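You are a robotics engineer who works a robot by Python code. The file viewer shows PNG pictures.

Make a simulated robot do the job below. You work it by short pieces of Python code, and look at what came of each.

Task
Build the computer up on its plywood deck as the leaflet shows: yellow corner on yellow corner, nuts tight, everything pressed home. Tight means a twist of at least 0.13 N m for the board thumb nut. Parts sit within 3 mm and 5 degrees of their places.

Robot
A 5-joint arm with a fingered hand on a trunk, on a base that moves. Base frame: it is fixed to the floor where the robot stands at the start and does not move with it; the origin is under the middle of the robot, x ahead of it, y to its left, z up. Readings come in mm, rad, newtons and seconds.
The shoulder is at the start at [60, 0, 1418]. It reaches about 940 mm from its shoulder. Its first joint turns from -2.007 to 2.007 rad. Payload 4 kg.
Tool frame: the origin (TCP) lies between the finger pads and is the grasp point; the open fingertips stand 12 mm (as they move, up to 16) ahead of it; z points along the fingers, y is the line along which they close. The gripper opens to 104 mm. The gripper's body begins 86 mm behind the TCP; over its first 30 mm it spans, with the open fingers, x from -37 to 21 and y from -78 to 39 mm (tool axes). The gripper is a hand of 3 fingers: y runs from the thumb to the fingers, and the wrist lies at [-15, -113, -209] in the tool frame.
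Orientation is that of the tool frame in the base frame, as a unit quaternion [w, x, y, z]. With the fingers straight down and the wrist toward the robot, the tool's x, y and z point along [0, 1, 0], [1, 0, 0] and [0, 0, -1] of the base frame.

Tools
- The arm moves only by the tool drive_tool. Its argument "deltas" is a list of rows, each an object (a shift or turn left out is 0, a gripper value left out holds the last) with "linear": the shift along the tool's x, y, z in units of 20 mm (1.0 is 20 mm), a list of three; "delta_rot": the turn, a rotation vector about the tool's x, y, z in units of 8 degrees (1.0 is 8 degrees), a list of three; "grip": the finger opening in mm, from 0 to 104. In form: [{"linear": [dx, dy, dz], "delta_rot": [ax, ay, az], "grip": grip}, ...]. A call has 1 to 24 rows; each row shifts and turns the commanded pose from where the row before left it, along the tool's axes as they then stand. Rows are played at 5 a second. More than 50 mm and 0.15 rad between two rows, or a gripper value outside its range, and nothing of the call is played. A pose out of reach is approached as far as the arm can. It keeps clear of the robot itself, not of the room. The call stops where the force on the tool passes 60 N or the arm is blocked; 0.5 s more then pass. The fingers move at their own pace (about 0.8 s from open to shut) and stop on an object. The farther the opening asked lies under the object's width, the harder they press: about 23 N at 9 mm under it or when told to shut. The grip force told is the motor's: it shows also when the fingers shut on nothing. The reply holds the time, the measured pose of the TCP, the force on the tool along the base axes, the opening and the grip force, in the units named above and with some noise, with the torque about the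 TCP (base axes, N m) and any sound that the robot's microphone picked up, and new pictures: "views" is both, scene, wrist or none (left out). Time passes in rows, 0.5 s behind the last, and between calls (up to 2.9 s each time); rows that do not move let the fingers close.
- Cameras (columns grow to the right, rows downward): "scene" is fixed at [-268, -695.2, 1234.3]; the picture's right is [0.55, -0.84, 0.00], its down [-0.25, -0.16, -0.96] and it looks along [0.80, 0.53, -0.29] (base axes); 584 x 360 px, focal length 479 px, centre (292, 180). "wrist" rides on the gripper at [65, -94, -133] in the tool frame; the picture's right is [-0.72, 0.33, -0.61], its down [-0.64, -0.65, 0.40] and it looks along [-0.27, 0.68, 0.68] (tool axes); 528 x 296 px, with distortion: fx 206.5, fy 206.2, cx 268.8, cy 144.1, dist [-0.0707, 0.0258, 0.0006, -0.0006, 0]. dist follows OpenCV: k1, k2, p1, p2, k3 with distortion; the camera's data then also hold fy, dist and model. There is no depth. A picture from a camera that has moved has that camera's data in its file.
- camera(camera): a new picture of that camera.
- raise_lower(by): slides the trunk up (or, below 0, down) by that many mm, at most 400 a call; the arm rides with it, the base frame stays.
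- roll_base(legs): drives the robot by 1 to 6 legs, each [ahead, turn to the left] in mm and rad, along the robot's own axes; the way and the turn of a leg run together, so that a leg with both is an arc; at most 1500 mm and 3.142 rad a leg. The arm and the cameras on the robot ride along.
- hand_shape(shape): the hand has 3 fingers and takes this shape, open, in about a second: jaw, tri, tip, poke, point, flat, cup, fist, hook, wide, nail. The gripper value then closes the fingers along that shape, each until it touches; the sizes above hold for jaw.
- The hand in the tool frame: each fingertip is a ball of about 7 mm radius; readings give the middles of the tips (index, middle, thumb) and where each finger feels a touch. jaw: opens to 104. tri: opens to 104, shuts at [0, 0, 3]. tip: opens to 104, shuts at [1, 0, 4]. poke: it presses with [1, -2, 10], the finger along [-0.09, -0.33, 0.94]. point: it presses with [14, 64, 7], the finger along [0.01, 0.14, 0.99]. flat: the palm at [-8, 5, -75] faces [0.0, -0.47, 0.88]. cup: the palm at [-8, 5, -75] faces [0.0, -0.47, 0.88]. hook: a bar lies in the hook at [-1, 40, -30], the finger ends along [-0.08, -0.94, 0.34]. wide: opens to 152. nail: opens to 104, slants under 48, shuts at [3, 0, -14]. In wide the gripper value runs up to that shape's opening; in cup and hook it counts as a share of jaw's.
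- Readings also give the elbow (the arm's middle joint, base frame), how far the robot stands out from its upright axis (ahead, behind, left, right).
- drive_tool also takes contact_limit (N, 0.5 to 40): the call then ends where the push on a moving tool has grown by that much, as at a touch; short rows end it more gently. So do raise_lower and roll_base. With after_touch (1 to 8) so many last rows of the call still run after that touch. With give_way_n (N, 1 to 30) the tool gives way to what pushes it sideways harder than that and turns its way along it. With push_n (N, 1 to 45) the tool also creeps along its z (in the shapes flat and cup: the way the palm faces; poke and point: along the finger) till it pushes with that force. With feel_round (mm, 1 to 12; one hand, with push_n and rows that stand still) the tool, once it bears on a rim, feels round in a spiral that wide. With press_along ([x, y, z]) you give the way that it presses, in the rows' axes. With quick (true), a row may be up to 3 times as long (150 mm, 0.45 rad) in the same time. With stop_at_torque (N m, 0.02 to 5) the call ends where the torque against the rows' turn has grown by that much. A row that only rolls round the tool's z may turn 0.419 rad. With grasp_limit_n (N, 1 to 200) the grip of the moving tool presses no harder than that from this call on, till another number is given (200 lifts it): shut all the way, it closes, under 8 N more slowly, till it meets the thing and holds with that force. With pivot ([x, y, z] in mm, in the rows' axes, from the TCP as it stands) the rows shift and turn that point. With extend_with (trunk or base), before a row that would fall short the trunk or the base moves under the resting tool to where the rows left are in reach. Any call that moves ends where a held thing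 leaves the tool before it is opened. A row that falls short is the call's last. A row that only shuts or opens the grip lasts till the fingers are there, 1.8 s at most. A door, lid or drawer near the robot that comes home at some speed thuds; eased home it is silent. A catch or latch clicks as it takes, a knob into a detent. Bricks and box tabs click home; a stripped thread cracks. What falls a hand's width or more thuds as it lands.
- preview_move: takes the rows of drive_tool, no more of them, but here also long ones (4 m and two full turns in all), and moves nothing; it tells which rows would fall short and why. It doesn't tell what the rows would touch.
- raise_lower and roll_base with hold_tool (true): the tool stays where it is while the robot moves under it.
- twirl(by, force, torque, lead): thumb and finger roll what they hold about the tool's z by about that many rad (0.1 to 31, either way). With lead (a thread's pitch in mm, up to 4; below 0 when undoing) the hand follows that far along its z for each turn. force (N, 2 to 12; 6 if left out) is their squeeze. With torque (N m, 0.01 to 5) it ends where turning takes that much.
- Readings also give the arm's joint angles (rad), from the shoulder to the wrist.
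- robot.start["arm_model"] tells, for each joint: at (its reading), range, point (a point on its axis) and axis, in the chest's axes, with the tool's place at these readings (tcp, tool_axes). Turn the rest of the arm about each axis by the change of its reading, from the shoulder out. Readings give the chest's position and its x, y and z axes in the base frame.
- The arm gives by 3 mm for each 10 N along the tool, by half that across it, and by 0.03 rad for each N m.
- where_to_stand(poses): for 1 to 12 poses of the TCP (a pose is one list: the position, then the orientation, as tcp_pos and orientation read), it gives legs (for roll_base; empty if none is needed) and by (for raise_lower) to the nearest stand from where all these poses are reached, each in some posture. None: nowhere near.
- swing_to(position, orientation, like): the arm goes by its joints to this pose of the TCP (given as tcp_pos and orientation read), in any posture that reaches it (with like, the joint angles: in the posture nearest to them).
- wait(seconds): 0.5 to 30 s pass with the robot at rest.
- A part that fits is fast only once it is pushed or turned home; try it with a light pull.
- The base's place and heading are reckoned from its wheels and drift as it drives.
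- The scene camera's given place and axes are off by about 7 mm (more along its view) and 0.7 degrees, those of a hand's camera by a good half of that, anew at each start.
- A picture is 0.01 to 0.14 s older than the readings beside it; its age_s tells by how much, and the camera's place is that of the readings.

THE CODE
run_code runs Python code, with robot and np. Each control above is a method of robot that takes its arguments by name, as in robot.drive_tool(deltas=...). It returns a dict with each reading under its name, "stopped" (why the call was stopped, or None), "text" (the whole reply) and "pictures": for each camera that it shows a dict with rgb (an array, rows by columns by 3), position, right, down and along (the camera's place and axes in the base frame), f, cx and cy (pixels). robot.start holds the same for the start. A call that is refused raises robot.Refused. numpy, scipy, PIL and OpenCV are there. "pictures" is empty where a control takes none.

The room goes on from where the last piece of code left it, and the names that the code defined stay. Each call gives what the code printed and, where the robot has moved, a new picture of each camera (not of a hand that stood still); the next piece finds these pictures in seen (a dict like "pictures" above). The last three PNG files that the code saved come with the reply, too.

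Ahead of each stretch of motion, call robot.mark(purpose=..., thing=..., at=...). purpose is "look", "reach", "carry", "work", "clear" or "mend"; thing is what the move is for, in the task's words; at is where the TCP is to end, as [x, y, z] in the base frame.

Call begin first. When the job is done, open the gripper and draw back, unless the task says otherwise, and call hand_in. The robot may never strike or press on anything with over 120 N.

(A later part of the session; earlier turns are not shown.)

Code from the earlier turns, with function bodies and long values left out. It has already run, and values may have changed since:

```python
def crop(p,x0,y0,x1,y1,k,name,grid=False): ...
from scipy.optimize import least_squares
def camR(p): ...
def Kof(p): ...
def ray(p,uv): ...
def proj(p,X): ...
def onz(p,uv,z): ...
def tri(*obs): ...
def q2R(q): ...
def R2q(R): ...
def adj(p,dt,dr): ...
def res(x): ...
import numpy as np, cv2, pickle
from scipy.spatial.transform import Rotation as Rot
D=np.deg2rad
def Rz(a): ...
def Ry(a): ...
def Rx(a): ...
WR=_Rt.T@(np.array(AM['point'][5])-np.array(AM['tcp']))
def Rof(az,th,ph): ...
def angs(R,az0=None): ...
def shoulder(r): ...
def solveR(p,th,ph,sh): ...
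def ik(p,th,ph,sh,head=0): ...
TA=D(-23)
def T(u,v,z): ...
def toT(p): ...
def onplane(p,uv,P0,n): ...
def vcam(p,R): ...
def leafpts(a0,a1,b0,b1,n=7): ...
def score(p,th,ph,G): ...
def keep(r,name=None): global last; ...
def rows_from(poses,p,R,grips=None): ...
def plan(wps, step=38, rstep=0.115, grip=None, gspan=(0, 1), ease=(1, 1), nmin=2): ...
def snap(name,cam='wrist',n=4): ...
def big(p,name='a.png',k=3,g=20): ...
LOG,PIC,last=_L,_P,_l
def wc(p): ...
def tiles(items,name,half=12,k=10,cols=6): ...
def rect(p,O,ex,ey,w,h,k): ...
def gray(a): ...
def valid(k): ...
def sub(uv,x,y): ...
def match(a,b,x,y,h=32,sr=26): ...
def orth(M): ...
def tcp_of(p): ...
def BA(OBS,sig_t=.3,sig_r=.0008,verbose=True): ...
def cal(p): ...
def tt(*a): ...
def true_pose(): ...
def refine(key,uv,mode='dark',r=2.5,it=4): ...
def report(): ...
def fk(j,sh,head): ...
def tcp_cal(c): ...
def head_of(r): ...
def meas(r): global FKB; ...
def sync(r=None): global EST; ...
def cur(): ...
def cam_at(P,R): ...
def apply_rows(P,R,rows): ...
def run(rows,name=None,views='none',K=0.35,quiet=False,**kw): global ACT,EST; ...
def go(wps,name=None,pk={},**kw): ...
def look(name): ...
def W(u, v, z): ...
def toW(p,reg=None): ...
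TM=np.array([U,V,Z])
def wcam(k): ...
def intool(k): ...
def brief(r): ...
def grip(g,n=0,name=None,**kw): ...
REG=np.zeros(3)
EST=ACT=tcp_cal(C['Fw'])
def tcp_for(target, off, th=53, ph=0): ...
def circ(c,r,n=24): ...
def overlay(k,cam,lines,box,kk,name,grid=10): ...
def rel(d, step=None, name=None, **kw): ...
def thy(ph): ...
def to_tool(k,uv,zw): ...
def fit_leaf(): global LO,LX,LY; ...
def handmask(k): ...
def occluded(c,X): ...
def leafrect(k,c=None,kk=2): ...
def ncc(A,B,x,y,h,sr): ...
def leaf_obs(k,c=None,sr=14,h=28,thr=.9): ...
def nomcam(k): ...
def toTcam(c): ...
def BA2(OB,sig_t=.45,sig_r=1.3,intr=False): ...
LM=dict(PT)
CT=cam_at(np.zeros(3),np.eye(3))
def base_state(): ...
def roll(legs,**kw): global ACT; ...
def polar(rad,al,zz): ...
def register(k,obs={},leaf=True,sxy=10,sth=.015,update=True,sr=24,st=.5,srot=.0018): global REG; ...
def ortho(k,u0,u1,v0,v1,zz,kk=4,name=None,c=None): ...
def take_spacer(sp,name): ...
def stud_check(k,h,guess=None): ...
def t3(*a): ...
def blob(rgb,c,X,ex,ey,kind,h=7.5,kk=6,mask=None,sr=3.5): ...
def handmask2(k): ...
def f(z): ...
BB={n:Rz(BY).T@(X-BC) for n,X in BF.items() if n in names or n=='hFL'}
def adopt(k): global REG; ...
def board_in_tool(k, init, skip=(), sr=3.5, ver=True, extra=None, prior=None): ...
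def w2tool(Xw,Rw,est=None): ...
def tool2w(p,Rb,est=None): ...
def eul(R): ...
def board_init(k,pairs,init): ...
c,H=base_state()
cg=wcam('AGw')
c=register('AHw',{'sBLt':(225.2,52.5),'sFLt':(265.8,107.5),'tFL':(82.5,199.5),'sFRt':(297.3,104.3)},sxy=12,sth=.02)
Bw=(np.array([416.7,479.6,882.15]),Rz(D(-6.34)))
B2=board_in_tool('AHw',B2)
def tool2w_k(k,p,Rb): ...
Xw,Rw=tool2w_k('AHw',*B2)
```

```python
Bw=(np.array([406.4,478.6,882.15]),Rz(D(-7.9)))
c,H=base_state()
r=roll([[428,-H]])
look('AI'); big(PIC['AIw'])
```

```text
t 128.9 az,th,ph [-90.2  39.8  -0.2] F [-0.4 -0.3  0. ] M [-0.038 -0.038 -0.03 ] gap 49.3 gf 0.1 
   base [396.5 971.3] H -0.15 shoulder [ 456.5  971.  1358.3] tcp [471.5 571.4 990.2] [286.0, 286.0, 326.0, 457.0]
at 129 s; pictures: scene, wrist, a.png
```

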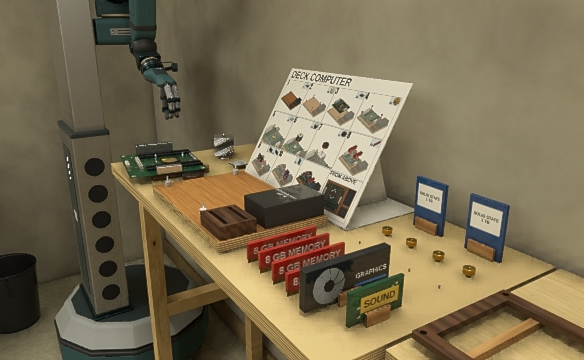

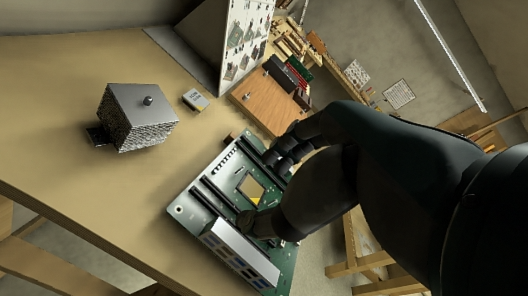

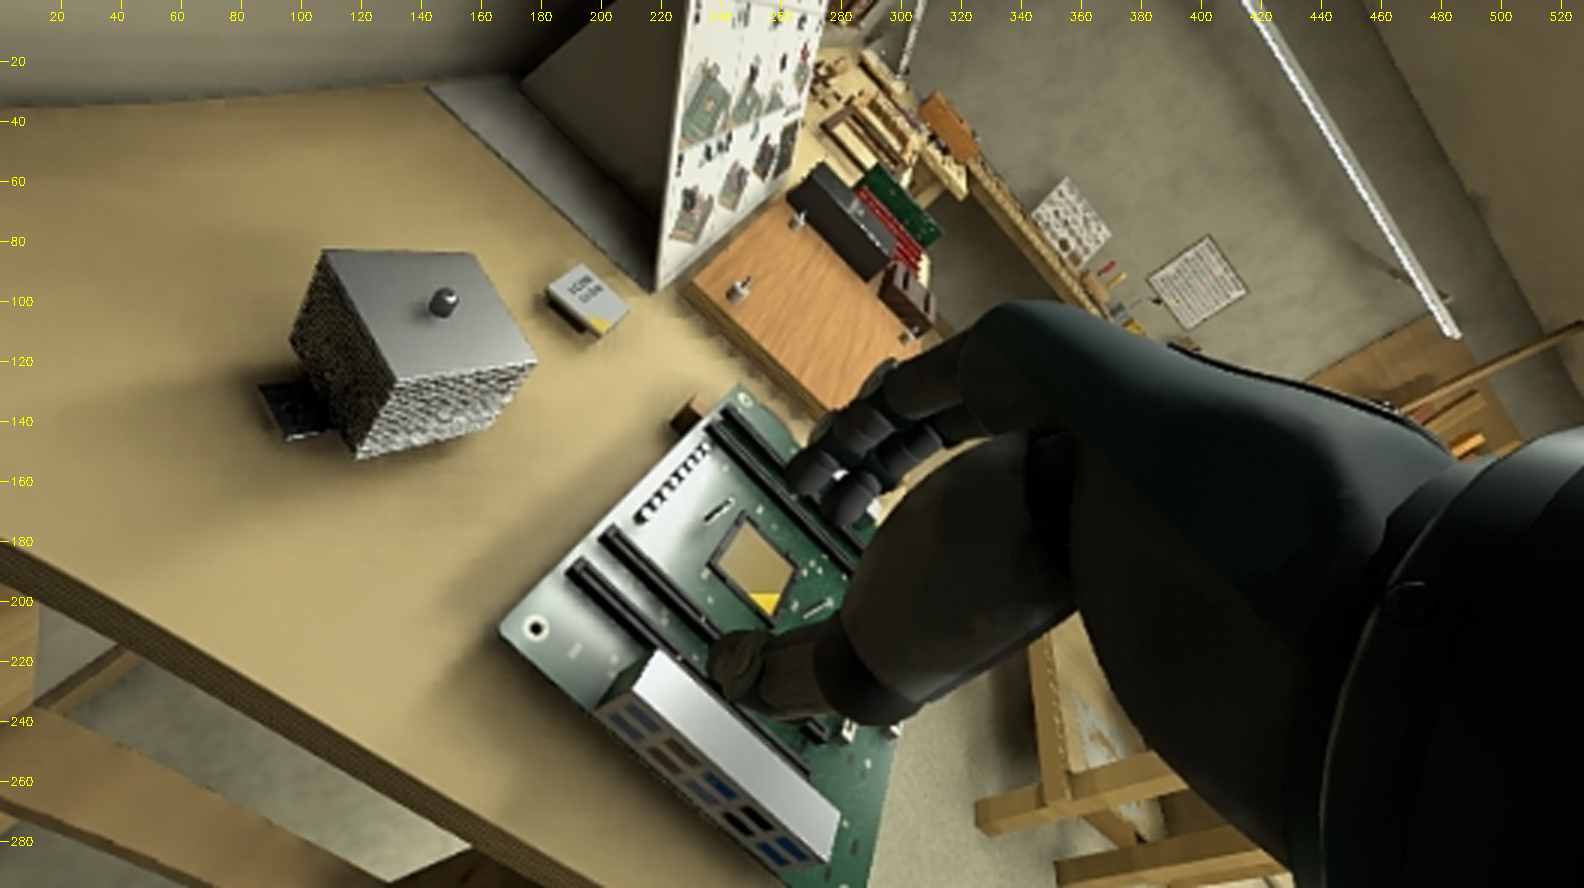

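```python
def bw(n,B=None):
    B=B or Bw; return tuple(B[0]+B[1]@(BB[n] if isinstance(n,str) else np.array(n,float)))
o={bw('hBL'):refine('AIw',(178,208.5),r=2.5),bw('hBR'):(247.5,132.7),'sBLt':(249,92.5),'sBRt':(267.5,70.8),'hsp':(148.5,97.5),'sFRt':(303.8,110.8)}
c=register('AIw',o,leaf=False,sxy=8,sth=.015)
tiles([('AIw',proj(c,LM[n] if isinstance(n,str) else n)) for n in o],'a.png',half=9,k=12)
th=22.; g=np.array(bw([1,103.65,12.5]))
tg=tcp_for(W(*g),[-1.5,-0.3,3.5],th,0); print(toW(tg),np.rad2deg(solveR(tg,D(th),0,shoulder(last))[1]-TA-REG[2]))
r=go([(tg+[0,0,48],th,0)],'AJ',pk=dict(grip=46,step=25))
big(PIC['AJw'],'b.png')
```

```text
reg AIw leaf 0 drift [-0.8  1.4] 0.02 extra [-0.22  0.16  0.16] [-1.  -1.  -0.2] rms 0.87 [[-1.4, -0.2], [-0.4, 0.0], [-0.3, 0.4], [0.3, -0.6], [0.5, 1.4], [1.2, -1.6]]
   tcp [472.1 569.9 990.2] shoulder [ 457.3  969.5 1358.3] H -0.17
[423.319 582.473 897.805] -97.2440004063184
t 130.3 az,th,ph [-97.3  22.1  -0. ] F [ 0.2 -0.3  0.1] M [ 0.016 -0.037  0.   ] gap 46.0 gf 0.1 
   rows 5 est [423.7 582.6 945.6] meas-cmd [ 1.2  0.5 -0.6] [ 0.07 -0.05 -0.08] tips [[6.0, 30.3, 5.0], [-10.8, 30.1, 3.5], [-0.3, -31.0, 3.3]]
at 130 s; pictures: scene, wrist, a.png, b.png
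```

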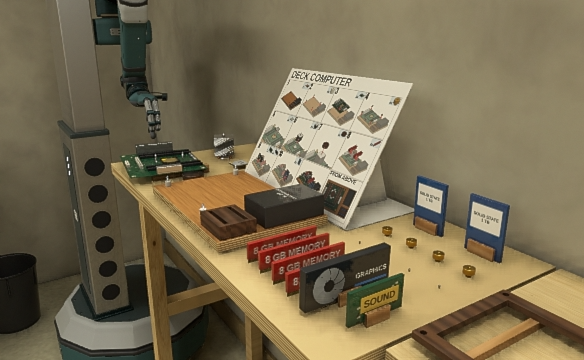

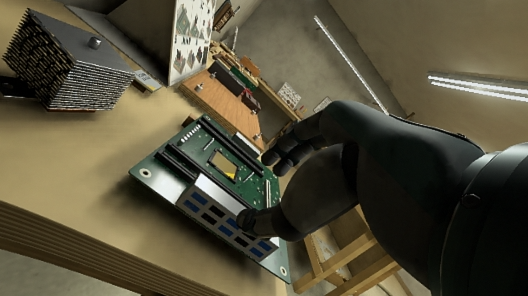

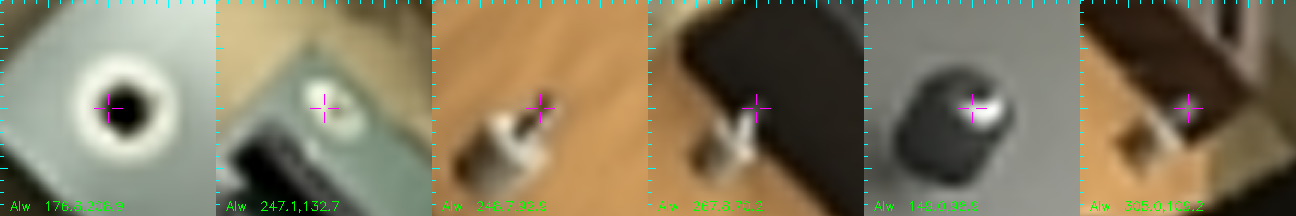

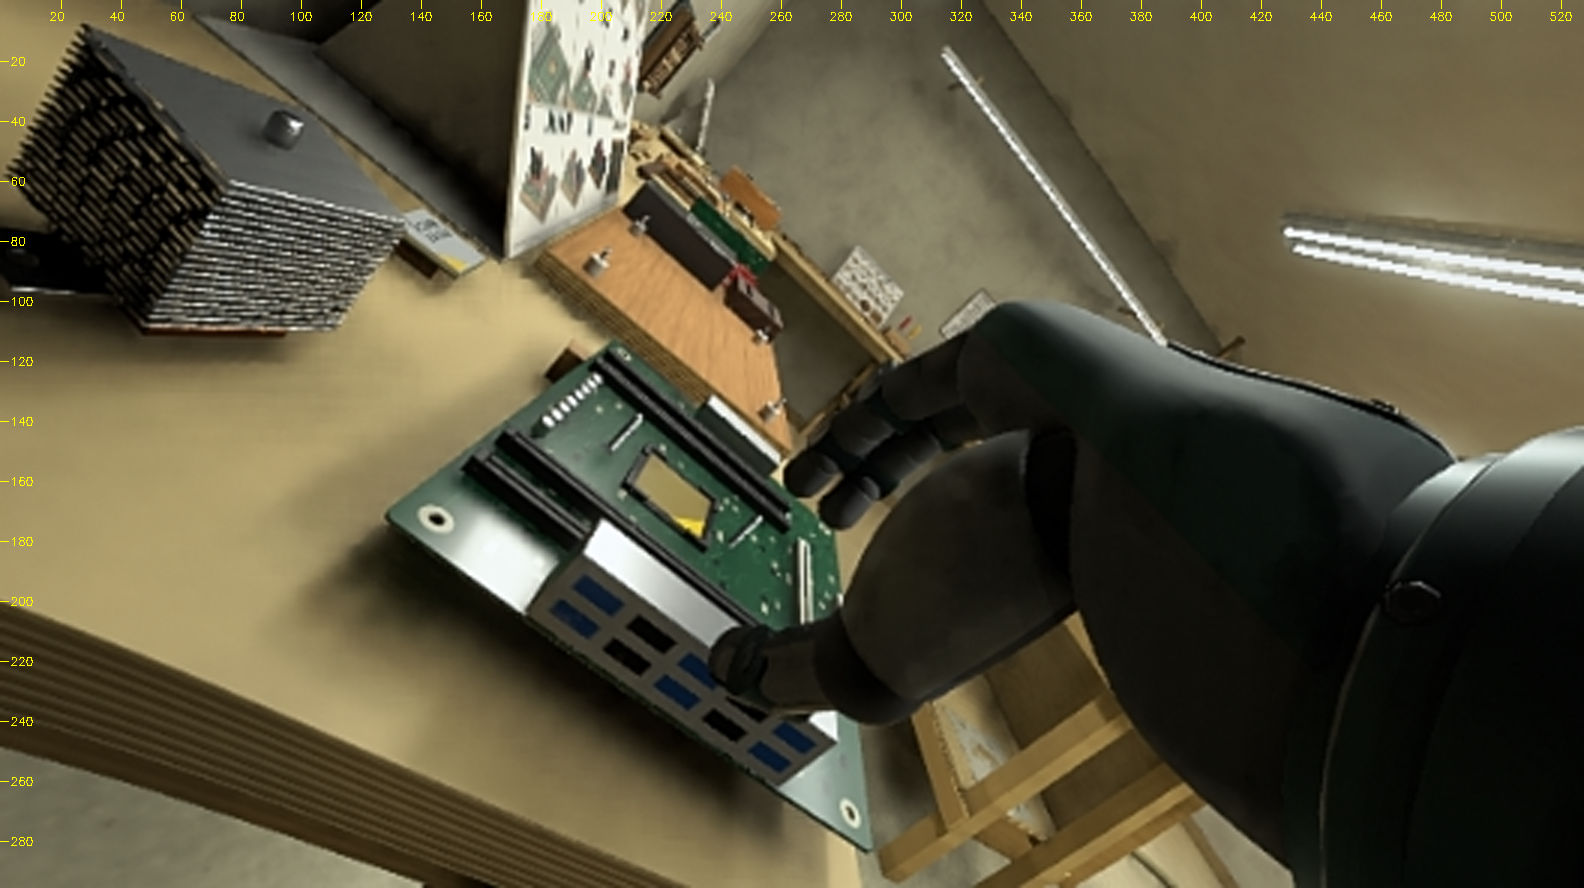

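```python
hb=refine('AJw',(145,172.3),r=2.5);hf=refine('AJw',(283,270.3),r=2)
B3=board_init('AJw',[('hBL',hb),('hFL',hf),('hBR',(207.7,117.3))],w2tool(*Bw))
B3=board_in_tool('AJw',B3,extra=[(BB['hBL'],hb),(BB['hFL'],hf),(BB['hBR'],(207.7,117.3))],sr=2.5)
Xw,Rw=tool2w(*B3); print(Xw,eul(Rw))
def box(x0,x1,y0,y1,z0,z1):
    t=lambda z:np.array([[x0,y0,z],[x1,y0,z],[x1,y1,z],[x0,y1,z],[x0,y0,z]],float)
    return [t(z1),t(z0)]+[np.array([[x,y,z0],[x,y,z1]],float) for x in(x0,x1) for y in(y0,y1)]
def board_lines(B):
    p,R=B; L=box(-50,50,93,113,0,27.5)+[box(-95,95,-114,114,0,0)[0]]+[circ(BB[n],r_) for n in('hFR','hFL','hBR','hBL') for r_ in(2.4,5.1)]+[np.array([[x,0,0],[x,0,21.3]]) for x in(-14,58)]+[box(3,41,-19,19,0,2.5)[0]]
    return [l@R.T+p for l in L]
overlay('AJw',CT,board_lines(B3),(120,100,300,290),6,'a.png')
```

```text
init res 0.0
board AJw n 17 good 17 med 0.11 shift [0.17 0.01 0.46] turn deg [ 0.13  0.15 -0.03] sd [0.08 0.13 0.2  1.14 1.59 0.73]
[404.706 478.346 882.689] [-0.07 -0.25 -7.69]
at 130 s; pictures: a.png
```

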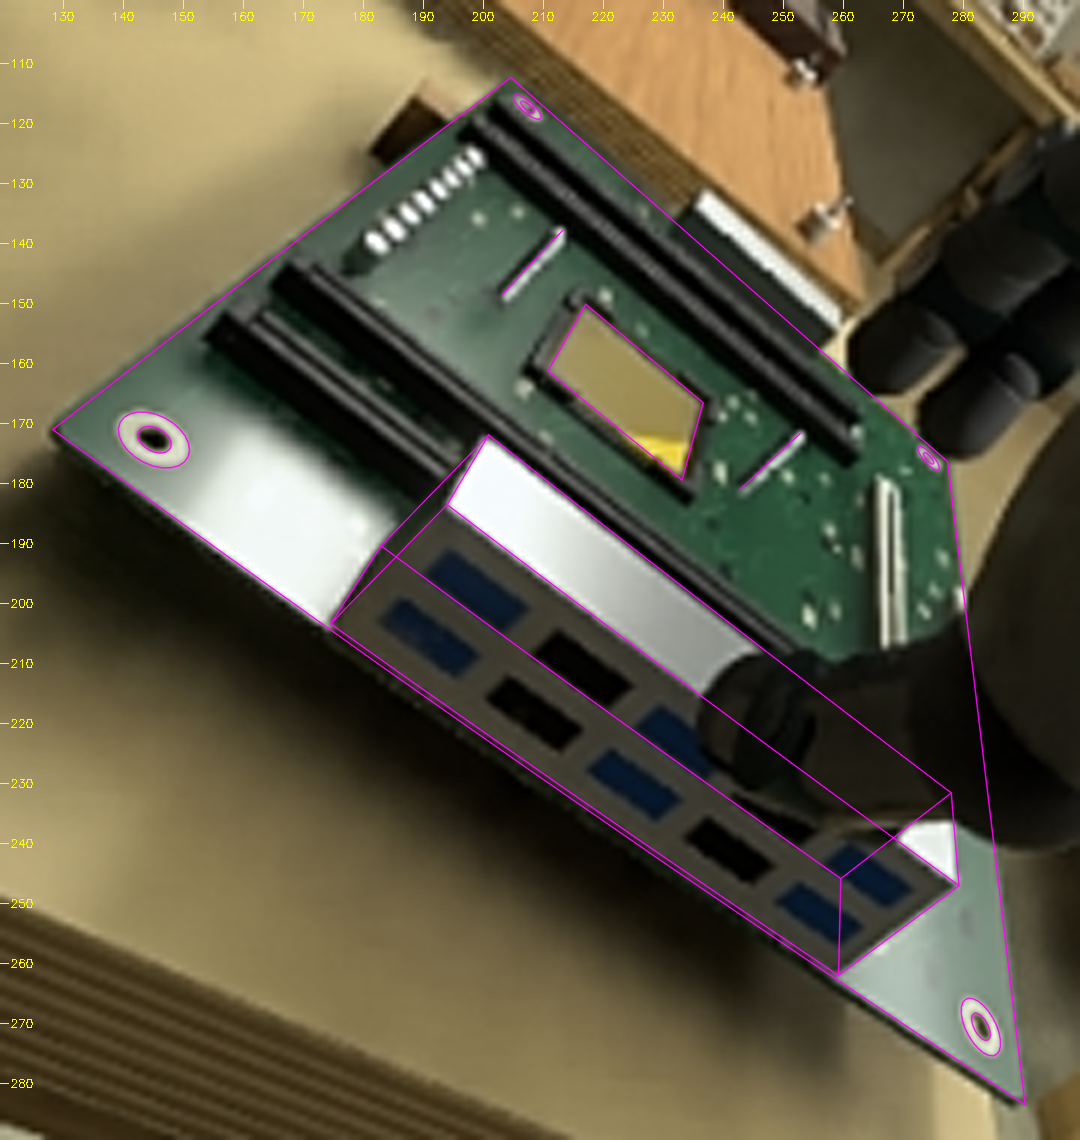

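```python
P,R=EST; gb=P+R@(B3[0]+B3[1]@[0,103.65,12.3])
tg=tcp_for(gb,[-1.5,-0.3,3.5],th,0); print(toW(tg))
Bbase=(P+R@B3[0],R@B3[1])
r=go([(tg+[0,0,22],th,0)],pk=dict(step=14),quiet=True)
r=go([(tg,th,0)],'AK',pk=dict(step=5),contact_limit=3)
P,R=EST; B4=(R.T@(Bbase[0]-P),R.T@Bbase[1])
print('tips in board',[(B4[1].T@(np.array(t)-B4[0])).round(1) for t in last['fingertips']])
overlay('AKw',CT,board_lines(B4),(110,100,320,290),6,'a.png'); crop(PIC['AKs'],110,100,230,190,9,'b.png',10)
```

```text
[420.213 582.413 898.047]
t 133.1 az,th,ph [-97.9  22.2  -0.1] F [1.1 0.9 0.5] M [-0.004  0.009 -0.01 ] gap 46.0 gf 0.1 
   rows 6 est [420.2 582.6 898.1] meas-cmd [-0.1  0.6  0.1] [ 0.09  0.01 -0.21] tips [[6.0, 30.3, 5.0], [-10.8, 30.1, 3.5], [-0.3, -31.0, 3.3]]
tips in board [array([ 7.5, 76.8, 26.7]), array([-9.3, 77.8, 28. ]), array([  1.1, 130.3,  -3.3])]
at 133 s; pictures: scene, wrist, a.png, b.png
```

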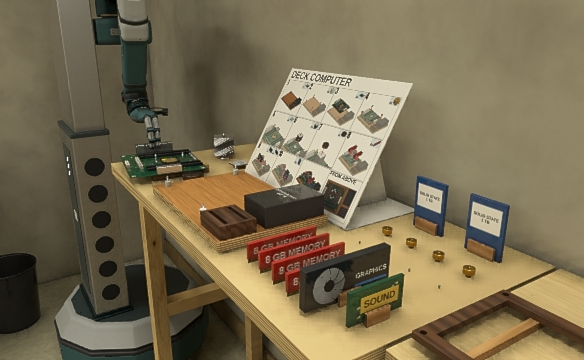

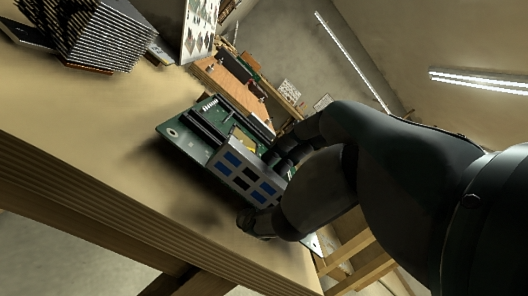

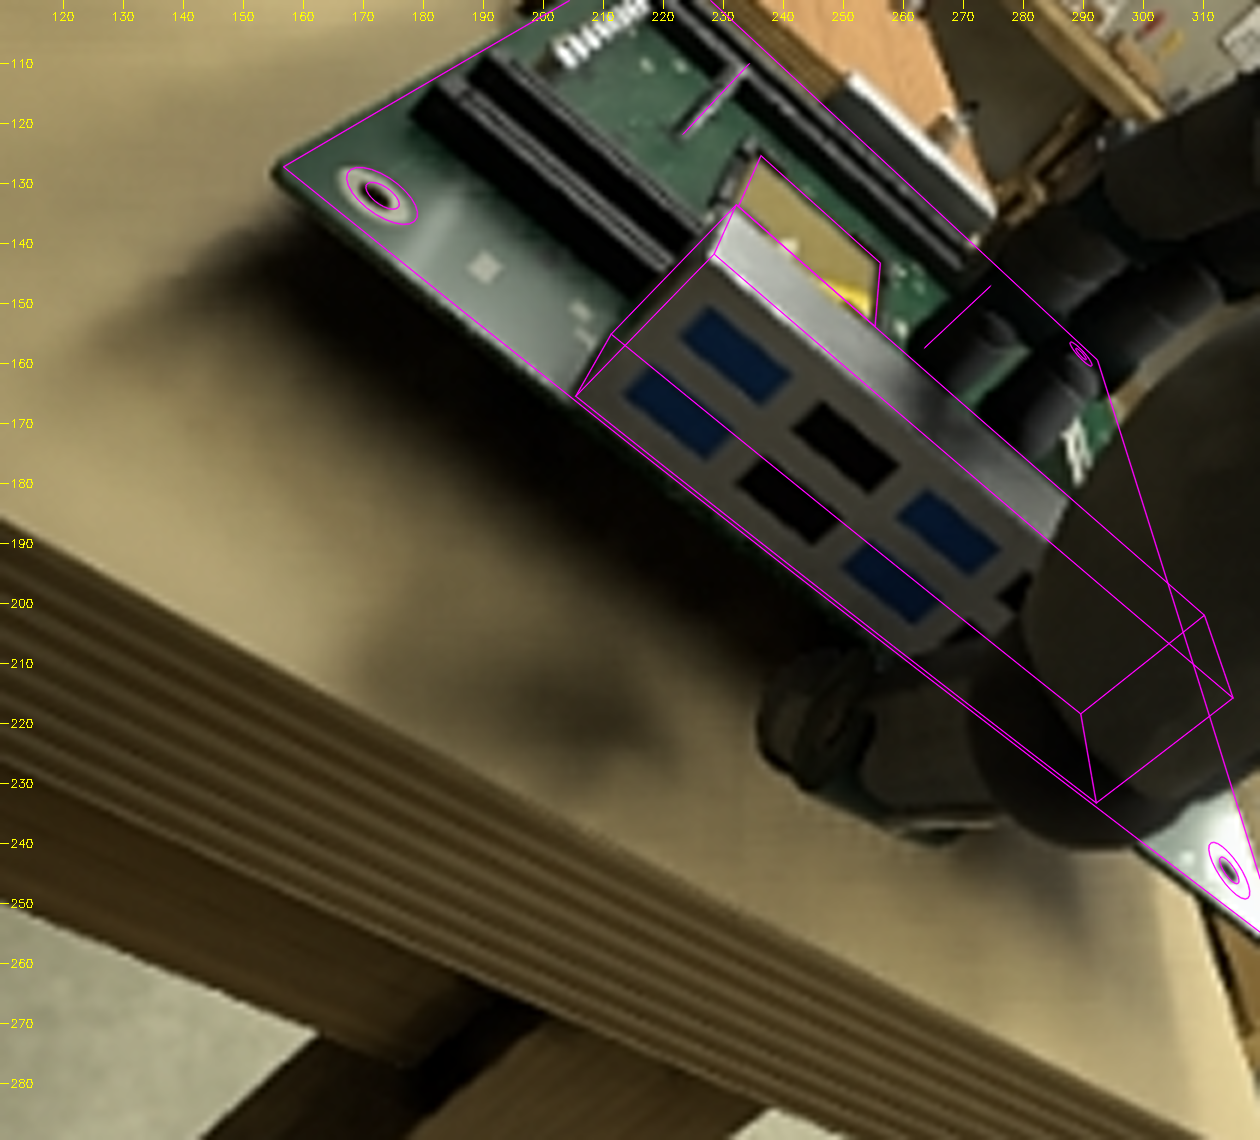

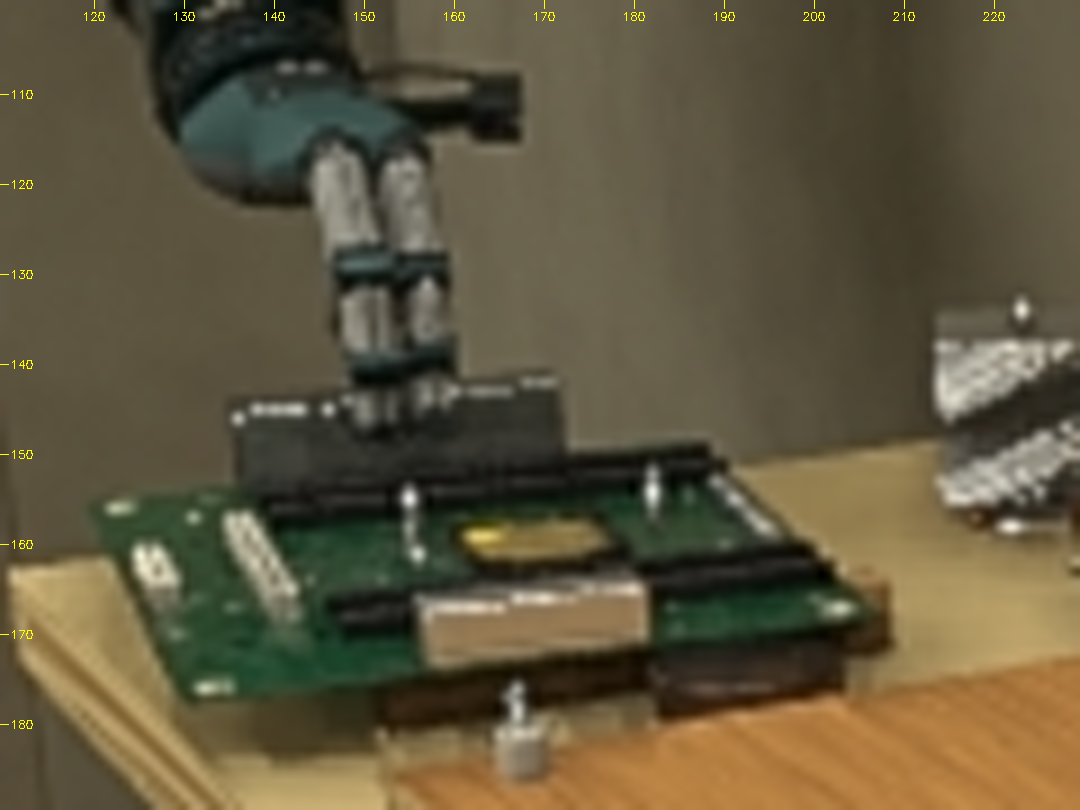

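```python
r=run([{'grip':32.},{'grip':0.},{}],'AL',grasp_limit_n=7)
def touches(r):
    l=[x for x in r['text'].split('\n') if x.startswith('touch')]
    return eval(l[0][6:].replace(' -,',' None,').replace('[-,','[None,').replace(' -]',' None]')) if l else [None]*3
def inB(B,t): return None if t is None else (B[1].T@(np.array(t)-B[0])).round(1)
print('tips',[inB(B4,t) for t in r['fingertips']],'touch',[inB(B4,t) for t in touches(r)])
tc=touches(r)
if all(t is not None for t in tc) and inB(B4,tc[0])[2]<26:
    r=run([{'grip':0.},{},{}],'AM',grasp_limit_n=200)
    print('tips',[inB(B4,t) for t in r['fingertips']],'touch',[inB(B4,t) for t in touches(r)])
    overlay('AMw',CT,board_lines(B4),(140,70,330,260),6,'a.png')
```

```text
t 135.0 az,th,ph [-97.9  22.3   0. ] F [-0.4 -0.4  0.3] M [ 0.047 -0.034  0.03 ] gap 21.6 gf 6.6 
   | mean force: [-0.16, -0.12, 0.2]
   | touch: [[5.2, 13.1, -0.5], [-10.6, 11.5, 0.9], [-0.2, -14.6, 6.3]]
   rows 3 est [420.2 582.6 898.1] meas-cmd [-0.1  0.1  0.2] [ 0.16 -0.03 -0.17] tips [[5.5, 16.5, 4.9], [-11.5, 17.1, 4.6], [0.2, -18.7, 2.7]]
tips [array([ 7. , 88.7, 19.7]), array([-10. ,  88.4,  20.4]), array([  1.6, 120. ,   3.5])] touch [array([ 6.7, 94.4, 22.6]), array([-9.1, 95.1, 20.7]), array([  1.2, 114.7,   2.6])]
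t 135.8 az,th,ph [-97.9  22.5  -0.1] F [ 0.2  0.8 -0.1] M [ 0.253 -0.034  0.01 ] gap 18.5 gf 22.6 
   | mean force: [-0.68, 0.09, -0.2]
   | touch: [[6.5, 12.2, 1.1], [-11.5, 12.3, 0.8], [-0.1, -13.4, 5.0]]
   rows 3 est [420.1 582.8 898. ] meas-cmd [-0.2  0.5 -0.3] [ 0.36 -0.04 -0.07] tips [[6.0, 15.5, 3.7], [-11.8, 15.7, 4.3], [0.1, -16.6, 2.2]]
tips [array([ 7.5, 90.2, 20.2]), array([-10.3,  89.7,  19.9]), array([  1.5, 118.5,   5. ])] touch [array([ 8. , 94.3, 20.8]), array([-10. ,  94.4,  21.2]), array([  1.3, 114.3,   4.3])]
at 136 s; pictures: scene, wrist, a.png
```

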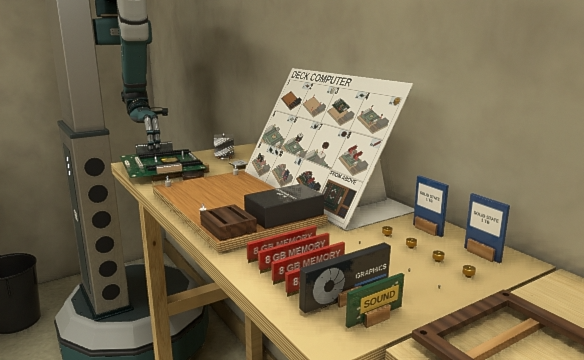

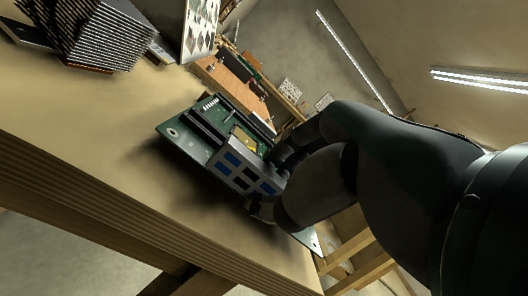

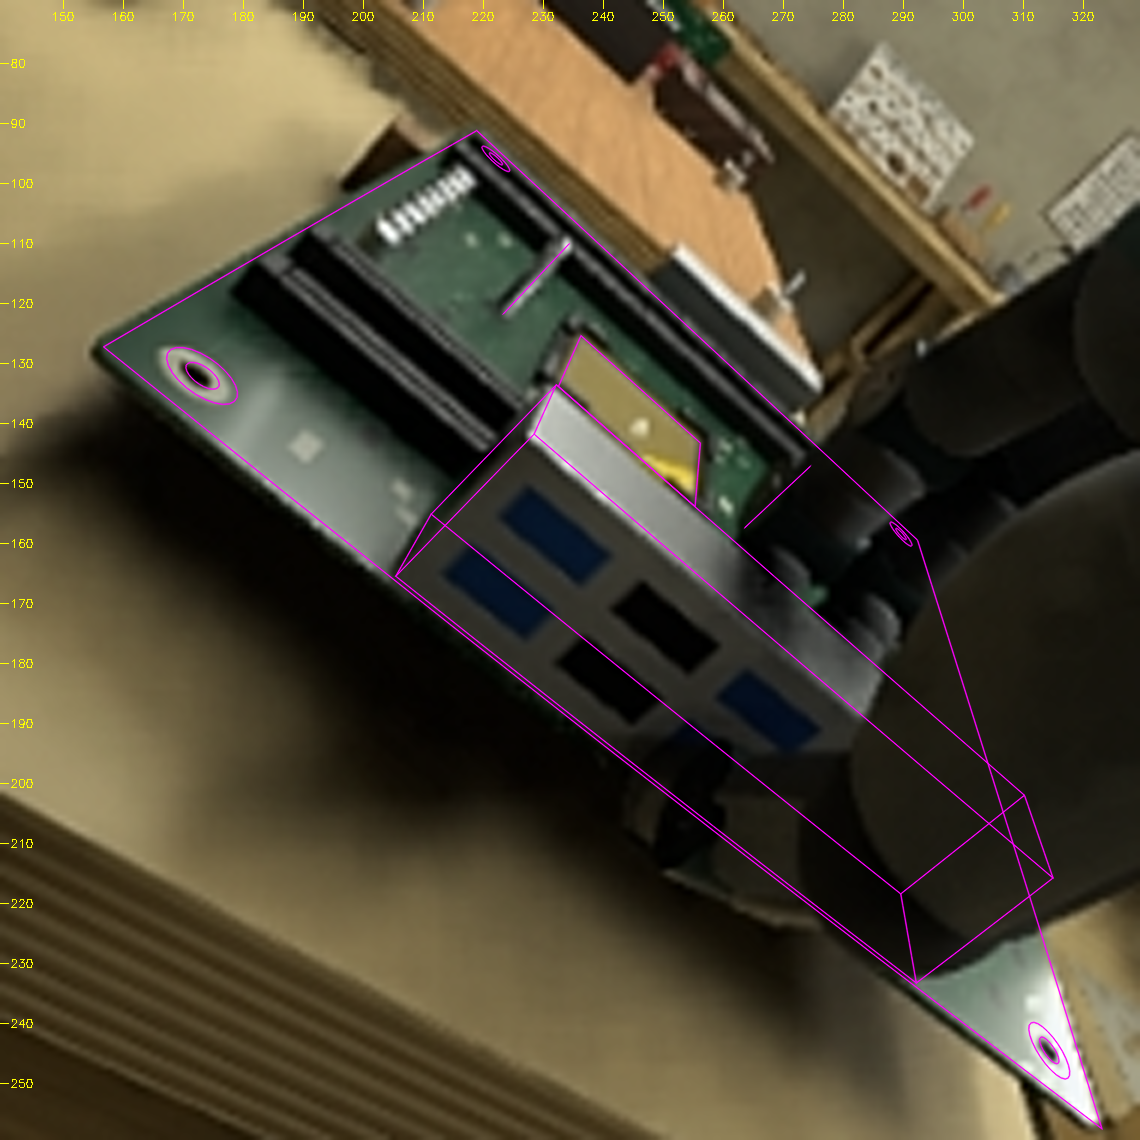

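```python
robot.mark(purpose='carry',thing='board',at=list(W(438,274,910)))
p,R,a=cur(); rows,_=plan([(p+[0,0,12],th,0)],step=3)
r=run(rows+[{},{}],'AN')
print('touch',[inB(B4,t) for t in touches(r)])
overlay('ANw',CT,board_lines(B4),(140,70,330,260),6,'a.png'); crop(PIC['ANs'],110,100,230,190,9,'b.png',10)
```

```text
t 137.5 az,th,ph [-97.8  22.2   0. ] F [ 0.8  0.6 -3.9] M [ 0.333 -0.043 -0.02 ] gap 17.9 gf 23.3 
   | mean force: [0.12, -0.25, -4.34]
   | touch: [[6.6, 13.1, -0.3], [-12.4, 11.8, 1.1], [-0.5, -13.9, 5.4]]
   rows 8 est [420.3 582.4 910.3] meas-cmd [ 0.7 -1.2  0.7] [ 0.14 -0.04 -0.03] tips [[6.0, 15.5, 3.7], [-11.8, 15.7, 4.3], [0.1, -16.6, 2.2]]
touch [array([ 8.1, 94.3, 22.4]), array([-10.9,  94.7,  20.6]), array([  0.9, 114.5,   3.7])]
at 138 s; pictures: scene, wrist, a.png, b.png
```

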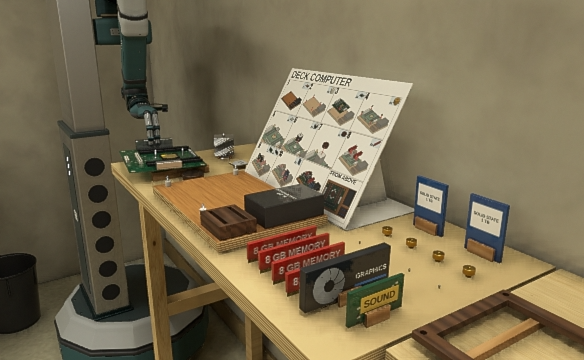

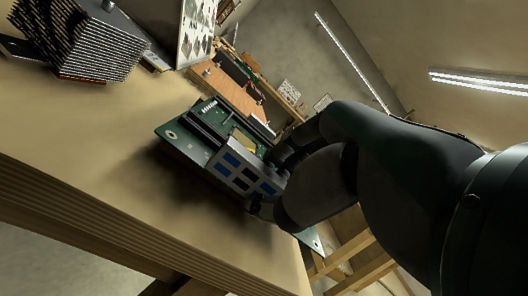

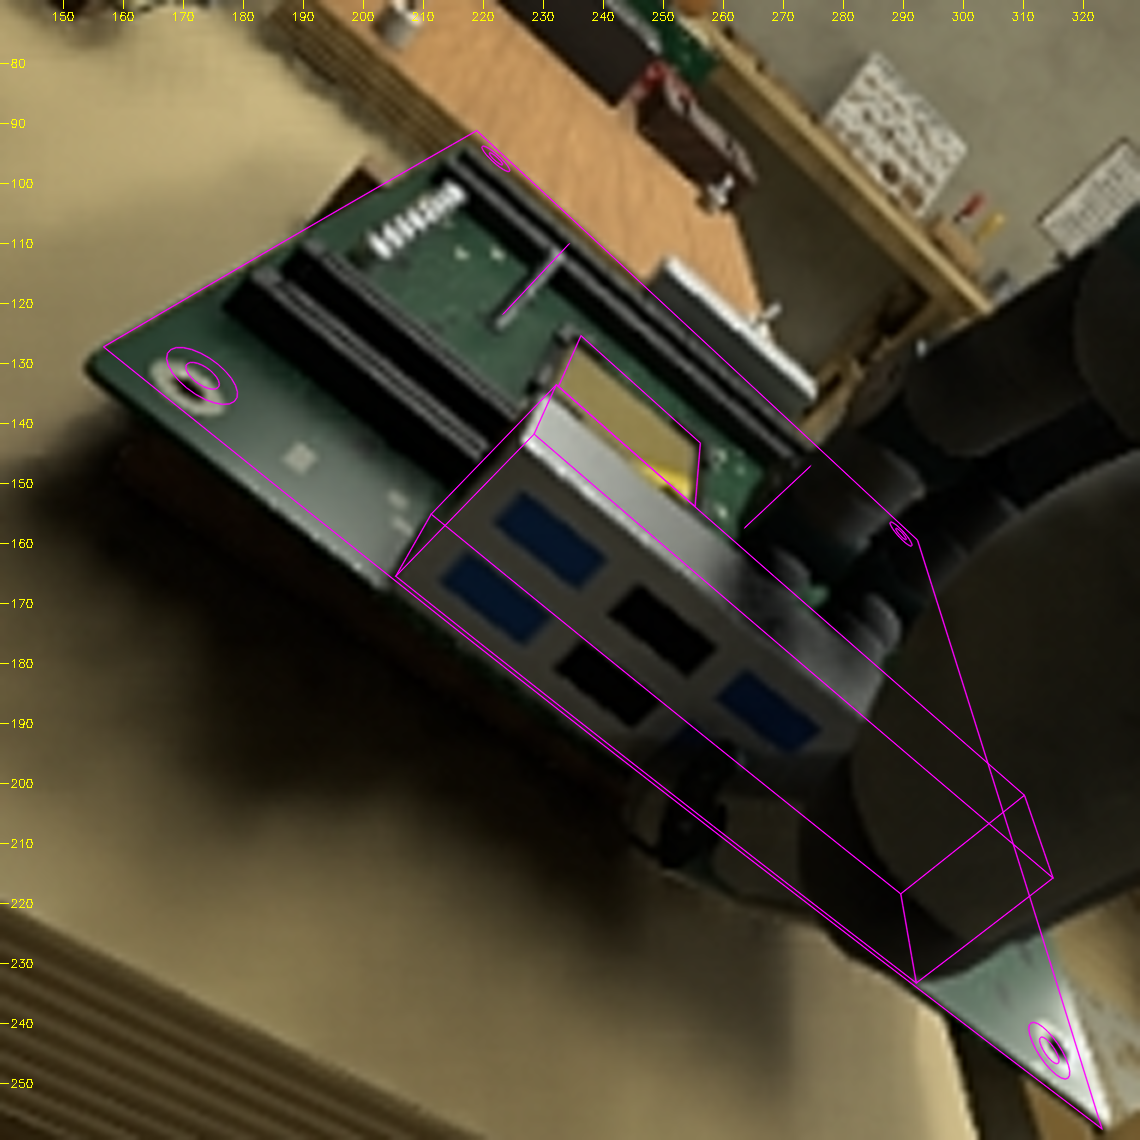

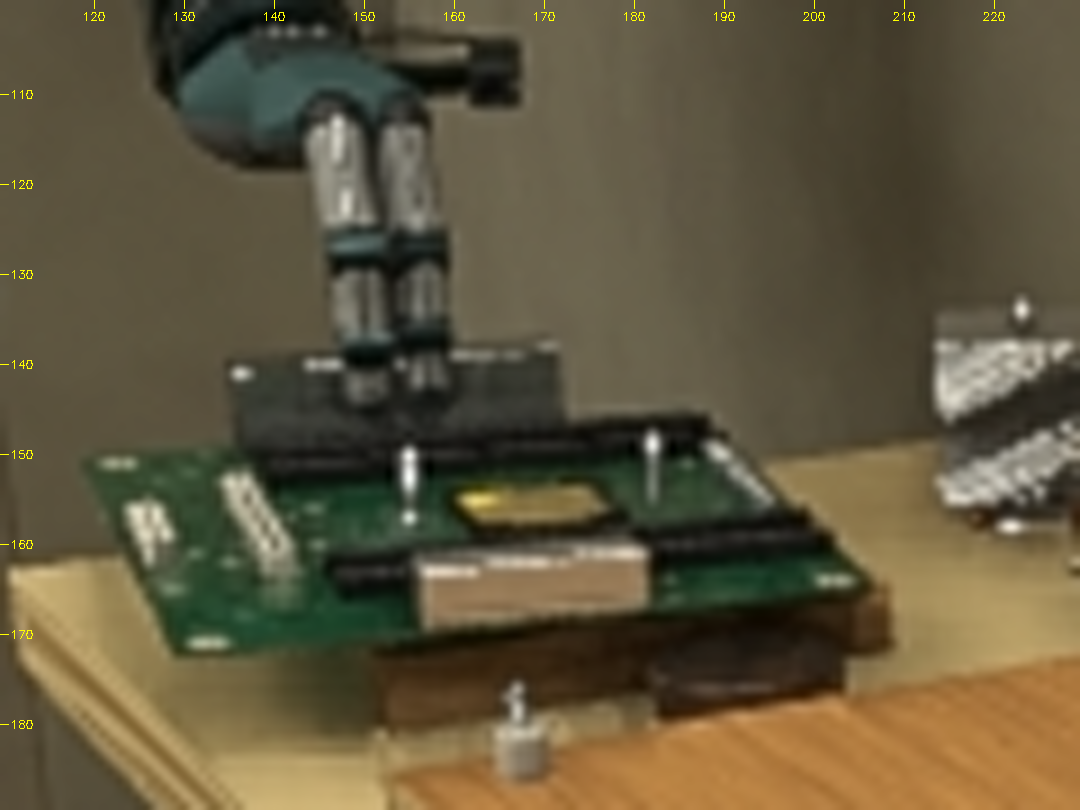

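```python
def onB(B,uv,axis,val):
    n=B[1][:,axis]; X=onplane(CT,uv,B[0]+n*val,n); return B[1].T@(X-B[0])
def ring(k,B,n):
    o=blob(PIC[k]['rgb'],CT,B[0]+B[1]@BB[n],B[1][:,0],B[1][:,1],'h'); return o[0] if o else None
def hole_px(k,B,n):
    return refine(k,proj(CT,B[0]+B[1]@(BB[n]-[0,0,.0])),r=2.5)
for k in('AKw','AMw'): print(k,[ (ring(k,B4,n),hole_px(k,B4,n),proj(CT,B4[0]+B4[1]@BB[n])) for n in('hBL','hFL')])
TP=[((172.7,132),2,0,7),((190.3,143.7),2,0,4),((314.3,244.3),2,0,5),((227.5,150.5),1,113,4),((223,156),1,113,4),((241,162),1,113,4),((213.5,165),1,113,4),((227,175.7),1,113,4),((246.5,166.5),1,113,4),((259,177),1,113,4),((232.5,180),1,113,4),((263.8,181.3),1,113,4),((276,191),1,113,4),((220.5,109.5),2,0,5),((236.5,126),2,2.5,4),((256,143.5),2,2.5,4),((252.5,111.5),2,14,4),((275.5,133.5),2,14,4),((211,103),2,7,7),((261,145),2,0,4),((182,114),2,7,5)]
def track(k,ref,Bref,TP,init=None,sr=5,ver=True):
    kk=4; up=lambda n:cv2.resize(gray(PIC[n]['rgb']),None,fx=kk,fy=kk,interpolation=cv2.INTER_CUBIC)
    A,Bm=up(ref),up(k); p0,R0=init or Bref; O=[]
    for uv,ax,val,h in TP:
        x_,y=int(round((uv[0]+.5)*kk)),int(round((uv[1]+.5)*kk)); uv0=np.array([x_,y])/kk-.5; b=onB(Bref,uv0,ax,val)
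        d=np.round((proj(CT,p0+R0@b)-uv0)*kk).astype(int)
        m=ncc(A,np.roll(Bm,(-d[1],-d[0]),(0,1)),x_,y,h*kk,sr*kk)
        if m and m[2]>.85: O.append((b,(np.array(m[:2])+d)/kk-.5))
    Bs=np.array([o[0] for o in O]);uv=np.array([o[1] for o in O])
    f=lambda x:np.r_[((proj(CT,p0+x[:3]+Bs@(Rot.from_rotvec(x[3:]/1000).as_matrix()@R0).T)-uv)/.1).ravel(),x/[5,5,5,50,50,50]]
    s_=least_squares(f,np.zeros(6),loss='soft_l1'); x=s_.x; e=f(x)[:-6]*.1; B=(p0+x[:3],Rot.from_rotvec(x[3:]/1000).as_matrix()@R0)
    if ver: print('track',k,'n',len(O),'med',np.median(np.abs(e)).round(2),'max',np.abs(e).max().round(2),'rel shift',(Bref[1].T@(B[0]-Bref[0])).round(2),'turn',eul(Bref[1].T@B[1]),'sd',np.sqrt(np.diag(np.linalg.inv(s_.jac.T@s_.jac))).round(2))
    return B
B5=track('AMw','AKw',B4,TP); B6=track('ANw','AKw',B4,TP)
STC=np.array([437.0,168.6,880.2+12+1.8]); SY=D(-0.55)
def solve_place(Btool,Xw,Rw):
    # tool pose (base) for a held thing's world pose, with the shoulder place it needs
    Rb=Rz(REG[2])@TM.T@Rw@Btool[1].T; Pb=W(*Xw)-Rb@Btool[0]; az,th_,ph_=angs(Rb); w=Pb+Rb@WR; d=w-shoulder(last); n=np.array([-np.sin(az),np.cos(az),0])
    h=head_of(last); fwd=np.array([np.cos(h),np.sin(h),0])
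    return Pb,np.rad2deg(th_),np.rad2deg(ph_),np.rad2deg(az-TA-REG[2]),(d@n),(d@n)/(fwd@n)
o=solve_place(B6,STC,Rz(SY)); print(toW(o[0]),o[1:])
```

```text
AKw [(array([172.171, 132.362]), array([171.989, 132.277]), array([173.29, 132.12])), (None, array([314.163, 244.778]), array([314.381, 244.549]))]
AMw [(array([172.303, 132.129]), array([172.17, 132.14]), array([173.29, 132.12])), (None, array([314.229, 244.709]), array([314.381, 244.549]))]
track AMw n 21 med 0.03 max 0.23 rel shift [ 0.09 -0.03  1.41] turn [-0.7  -0.03  0.  ] sd [0.05 0.09 0.1  0.5  0.66 0.49]
track ANw n 21 med 0.07 max 0.62 rel shift [-0.69  0.43 -0.49] turn [ 0.27  1.24 -0.17] sd [0.06 0.08 0.1  0.6  0.7  0.49]
[439.511 273.619 909.496] (np.float64(21.795635422747328), np.float64(1.0541130750576477), np.float64(-90.07268938856441), np.float64(-32.80029607429247), np.float64(-32.80036699415214))
at 138 s; pictures: none, as the robot has not moved
```

```python
p,R,a=cur(); r=go([(p+[0,0,27],21.8,1.05)],pk=dict(step=9))
r=roll([[-32.8,0]])
look('AO'); B7=track('AOw','AKw',B4,TP,init=B6); big(PIC['AOw'],'a.png'); crop(PIC['AOw'],150,60,290,170,10,'b.png',10)
```

```text
t 138.9 az,th,ph [-97.9  21.8   1. ] F [-0.2 -0.6 -4.6] M [ 0.333 -0.043  0.02 ] gap 17.9 gf 23.6 
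   | touch: [[7.2, 12.5, 0.3], [-10.6, 11.6, 1.0], [0.1, -13.7, 5.1]]
   rows 5 est [420.2 582.3 937.2] meas-cmd [-0.3 -0.4 -0.2] [ 0.06  0.05 -0.04] tips [[6.0, 15.5, 3.7], [-11.8, 15.7, 4.3], [0.1, -16.6, 2.2]]
t 140.1 az,th,ph [-97.9  22.    1. ] F [ 0.2 -1.1 -4.2] M [ 0.35  -0.058 -0.02 ] gap 17.9 gf 23.1 
   | touch: [[7.1, 12.9, 0.7], [-11.4, 12.2, 1.3], [0.3, -13.8, 4.3]]
   base [363.8 970.8] H -0.25 shoulder [ 423.8  970.4 1358.1] tcp [386.5 582.7 938.2] [286.0, 286.0, 326.0, 421.0]
track AOw n 19 med 0.07 max 0.34 rel shift [-0.76  0.33 -0.54] turn [ 0.24  1.91 -0.14] sd [0.06 0.09 0.11 0.61 0.7  0.58]
at 140 s; pictures: scene, wrist, a.png, b.png
```

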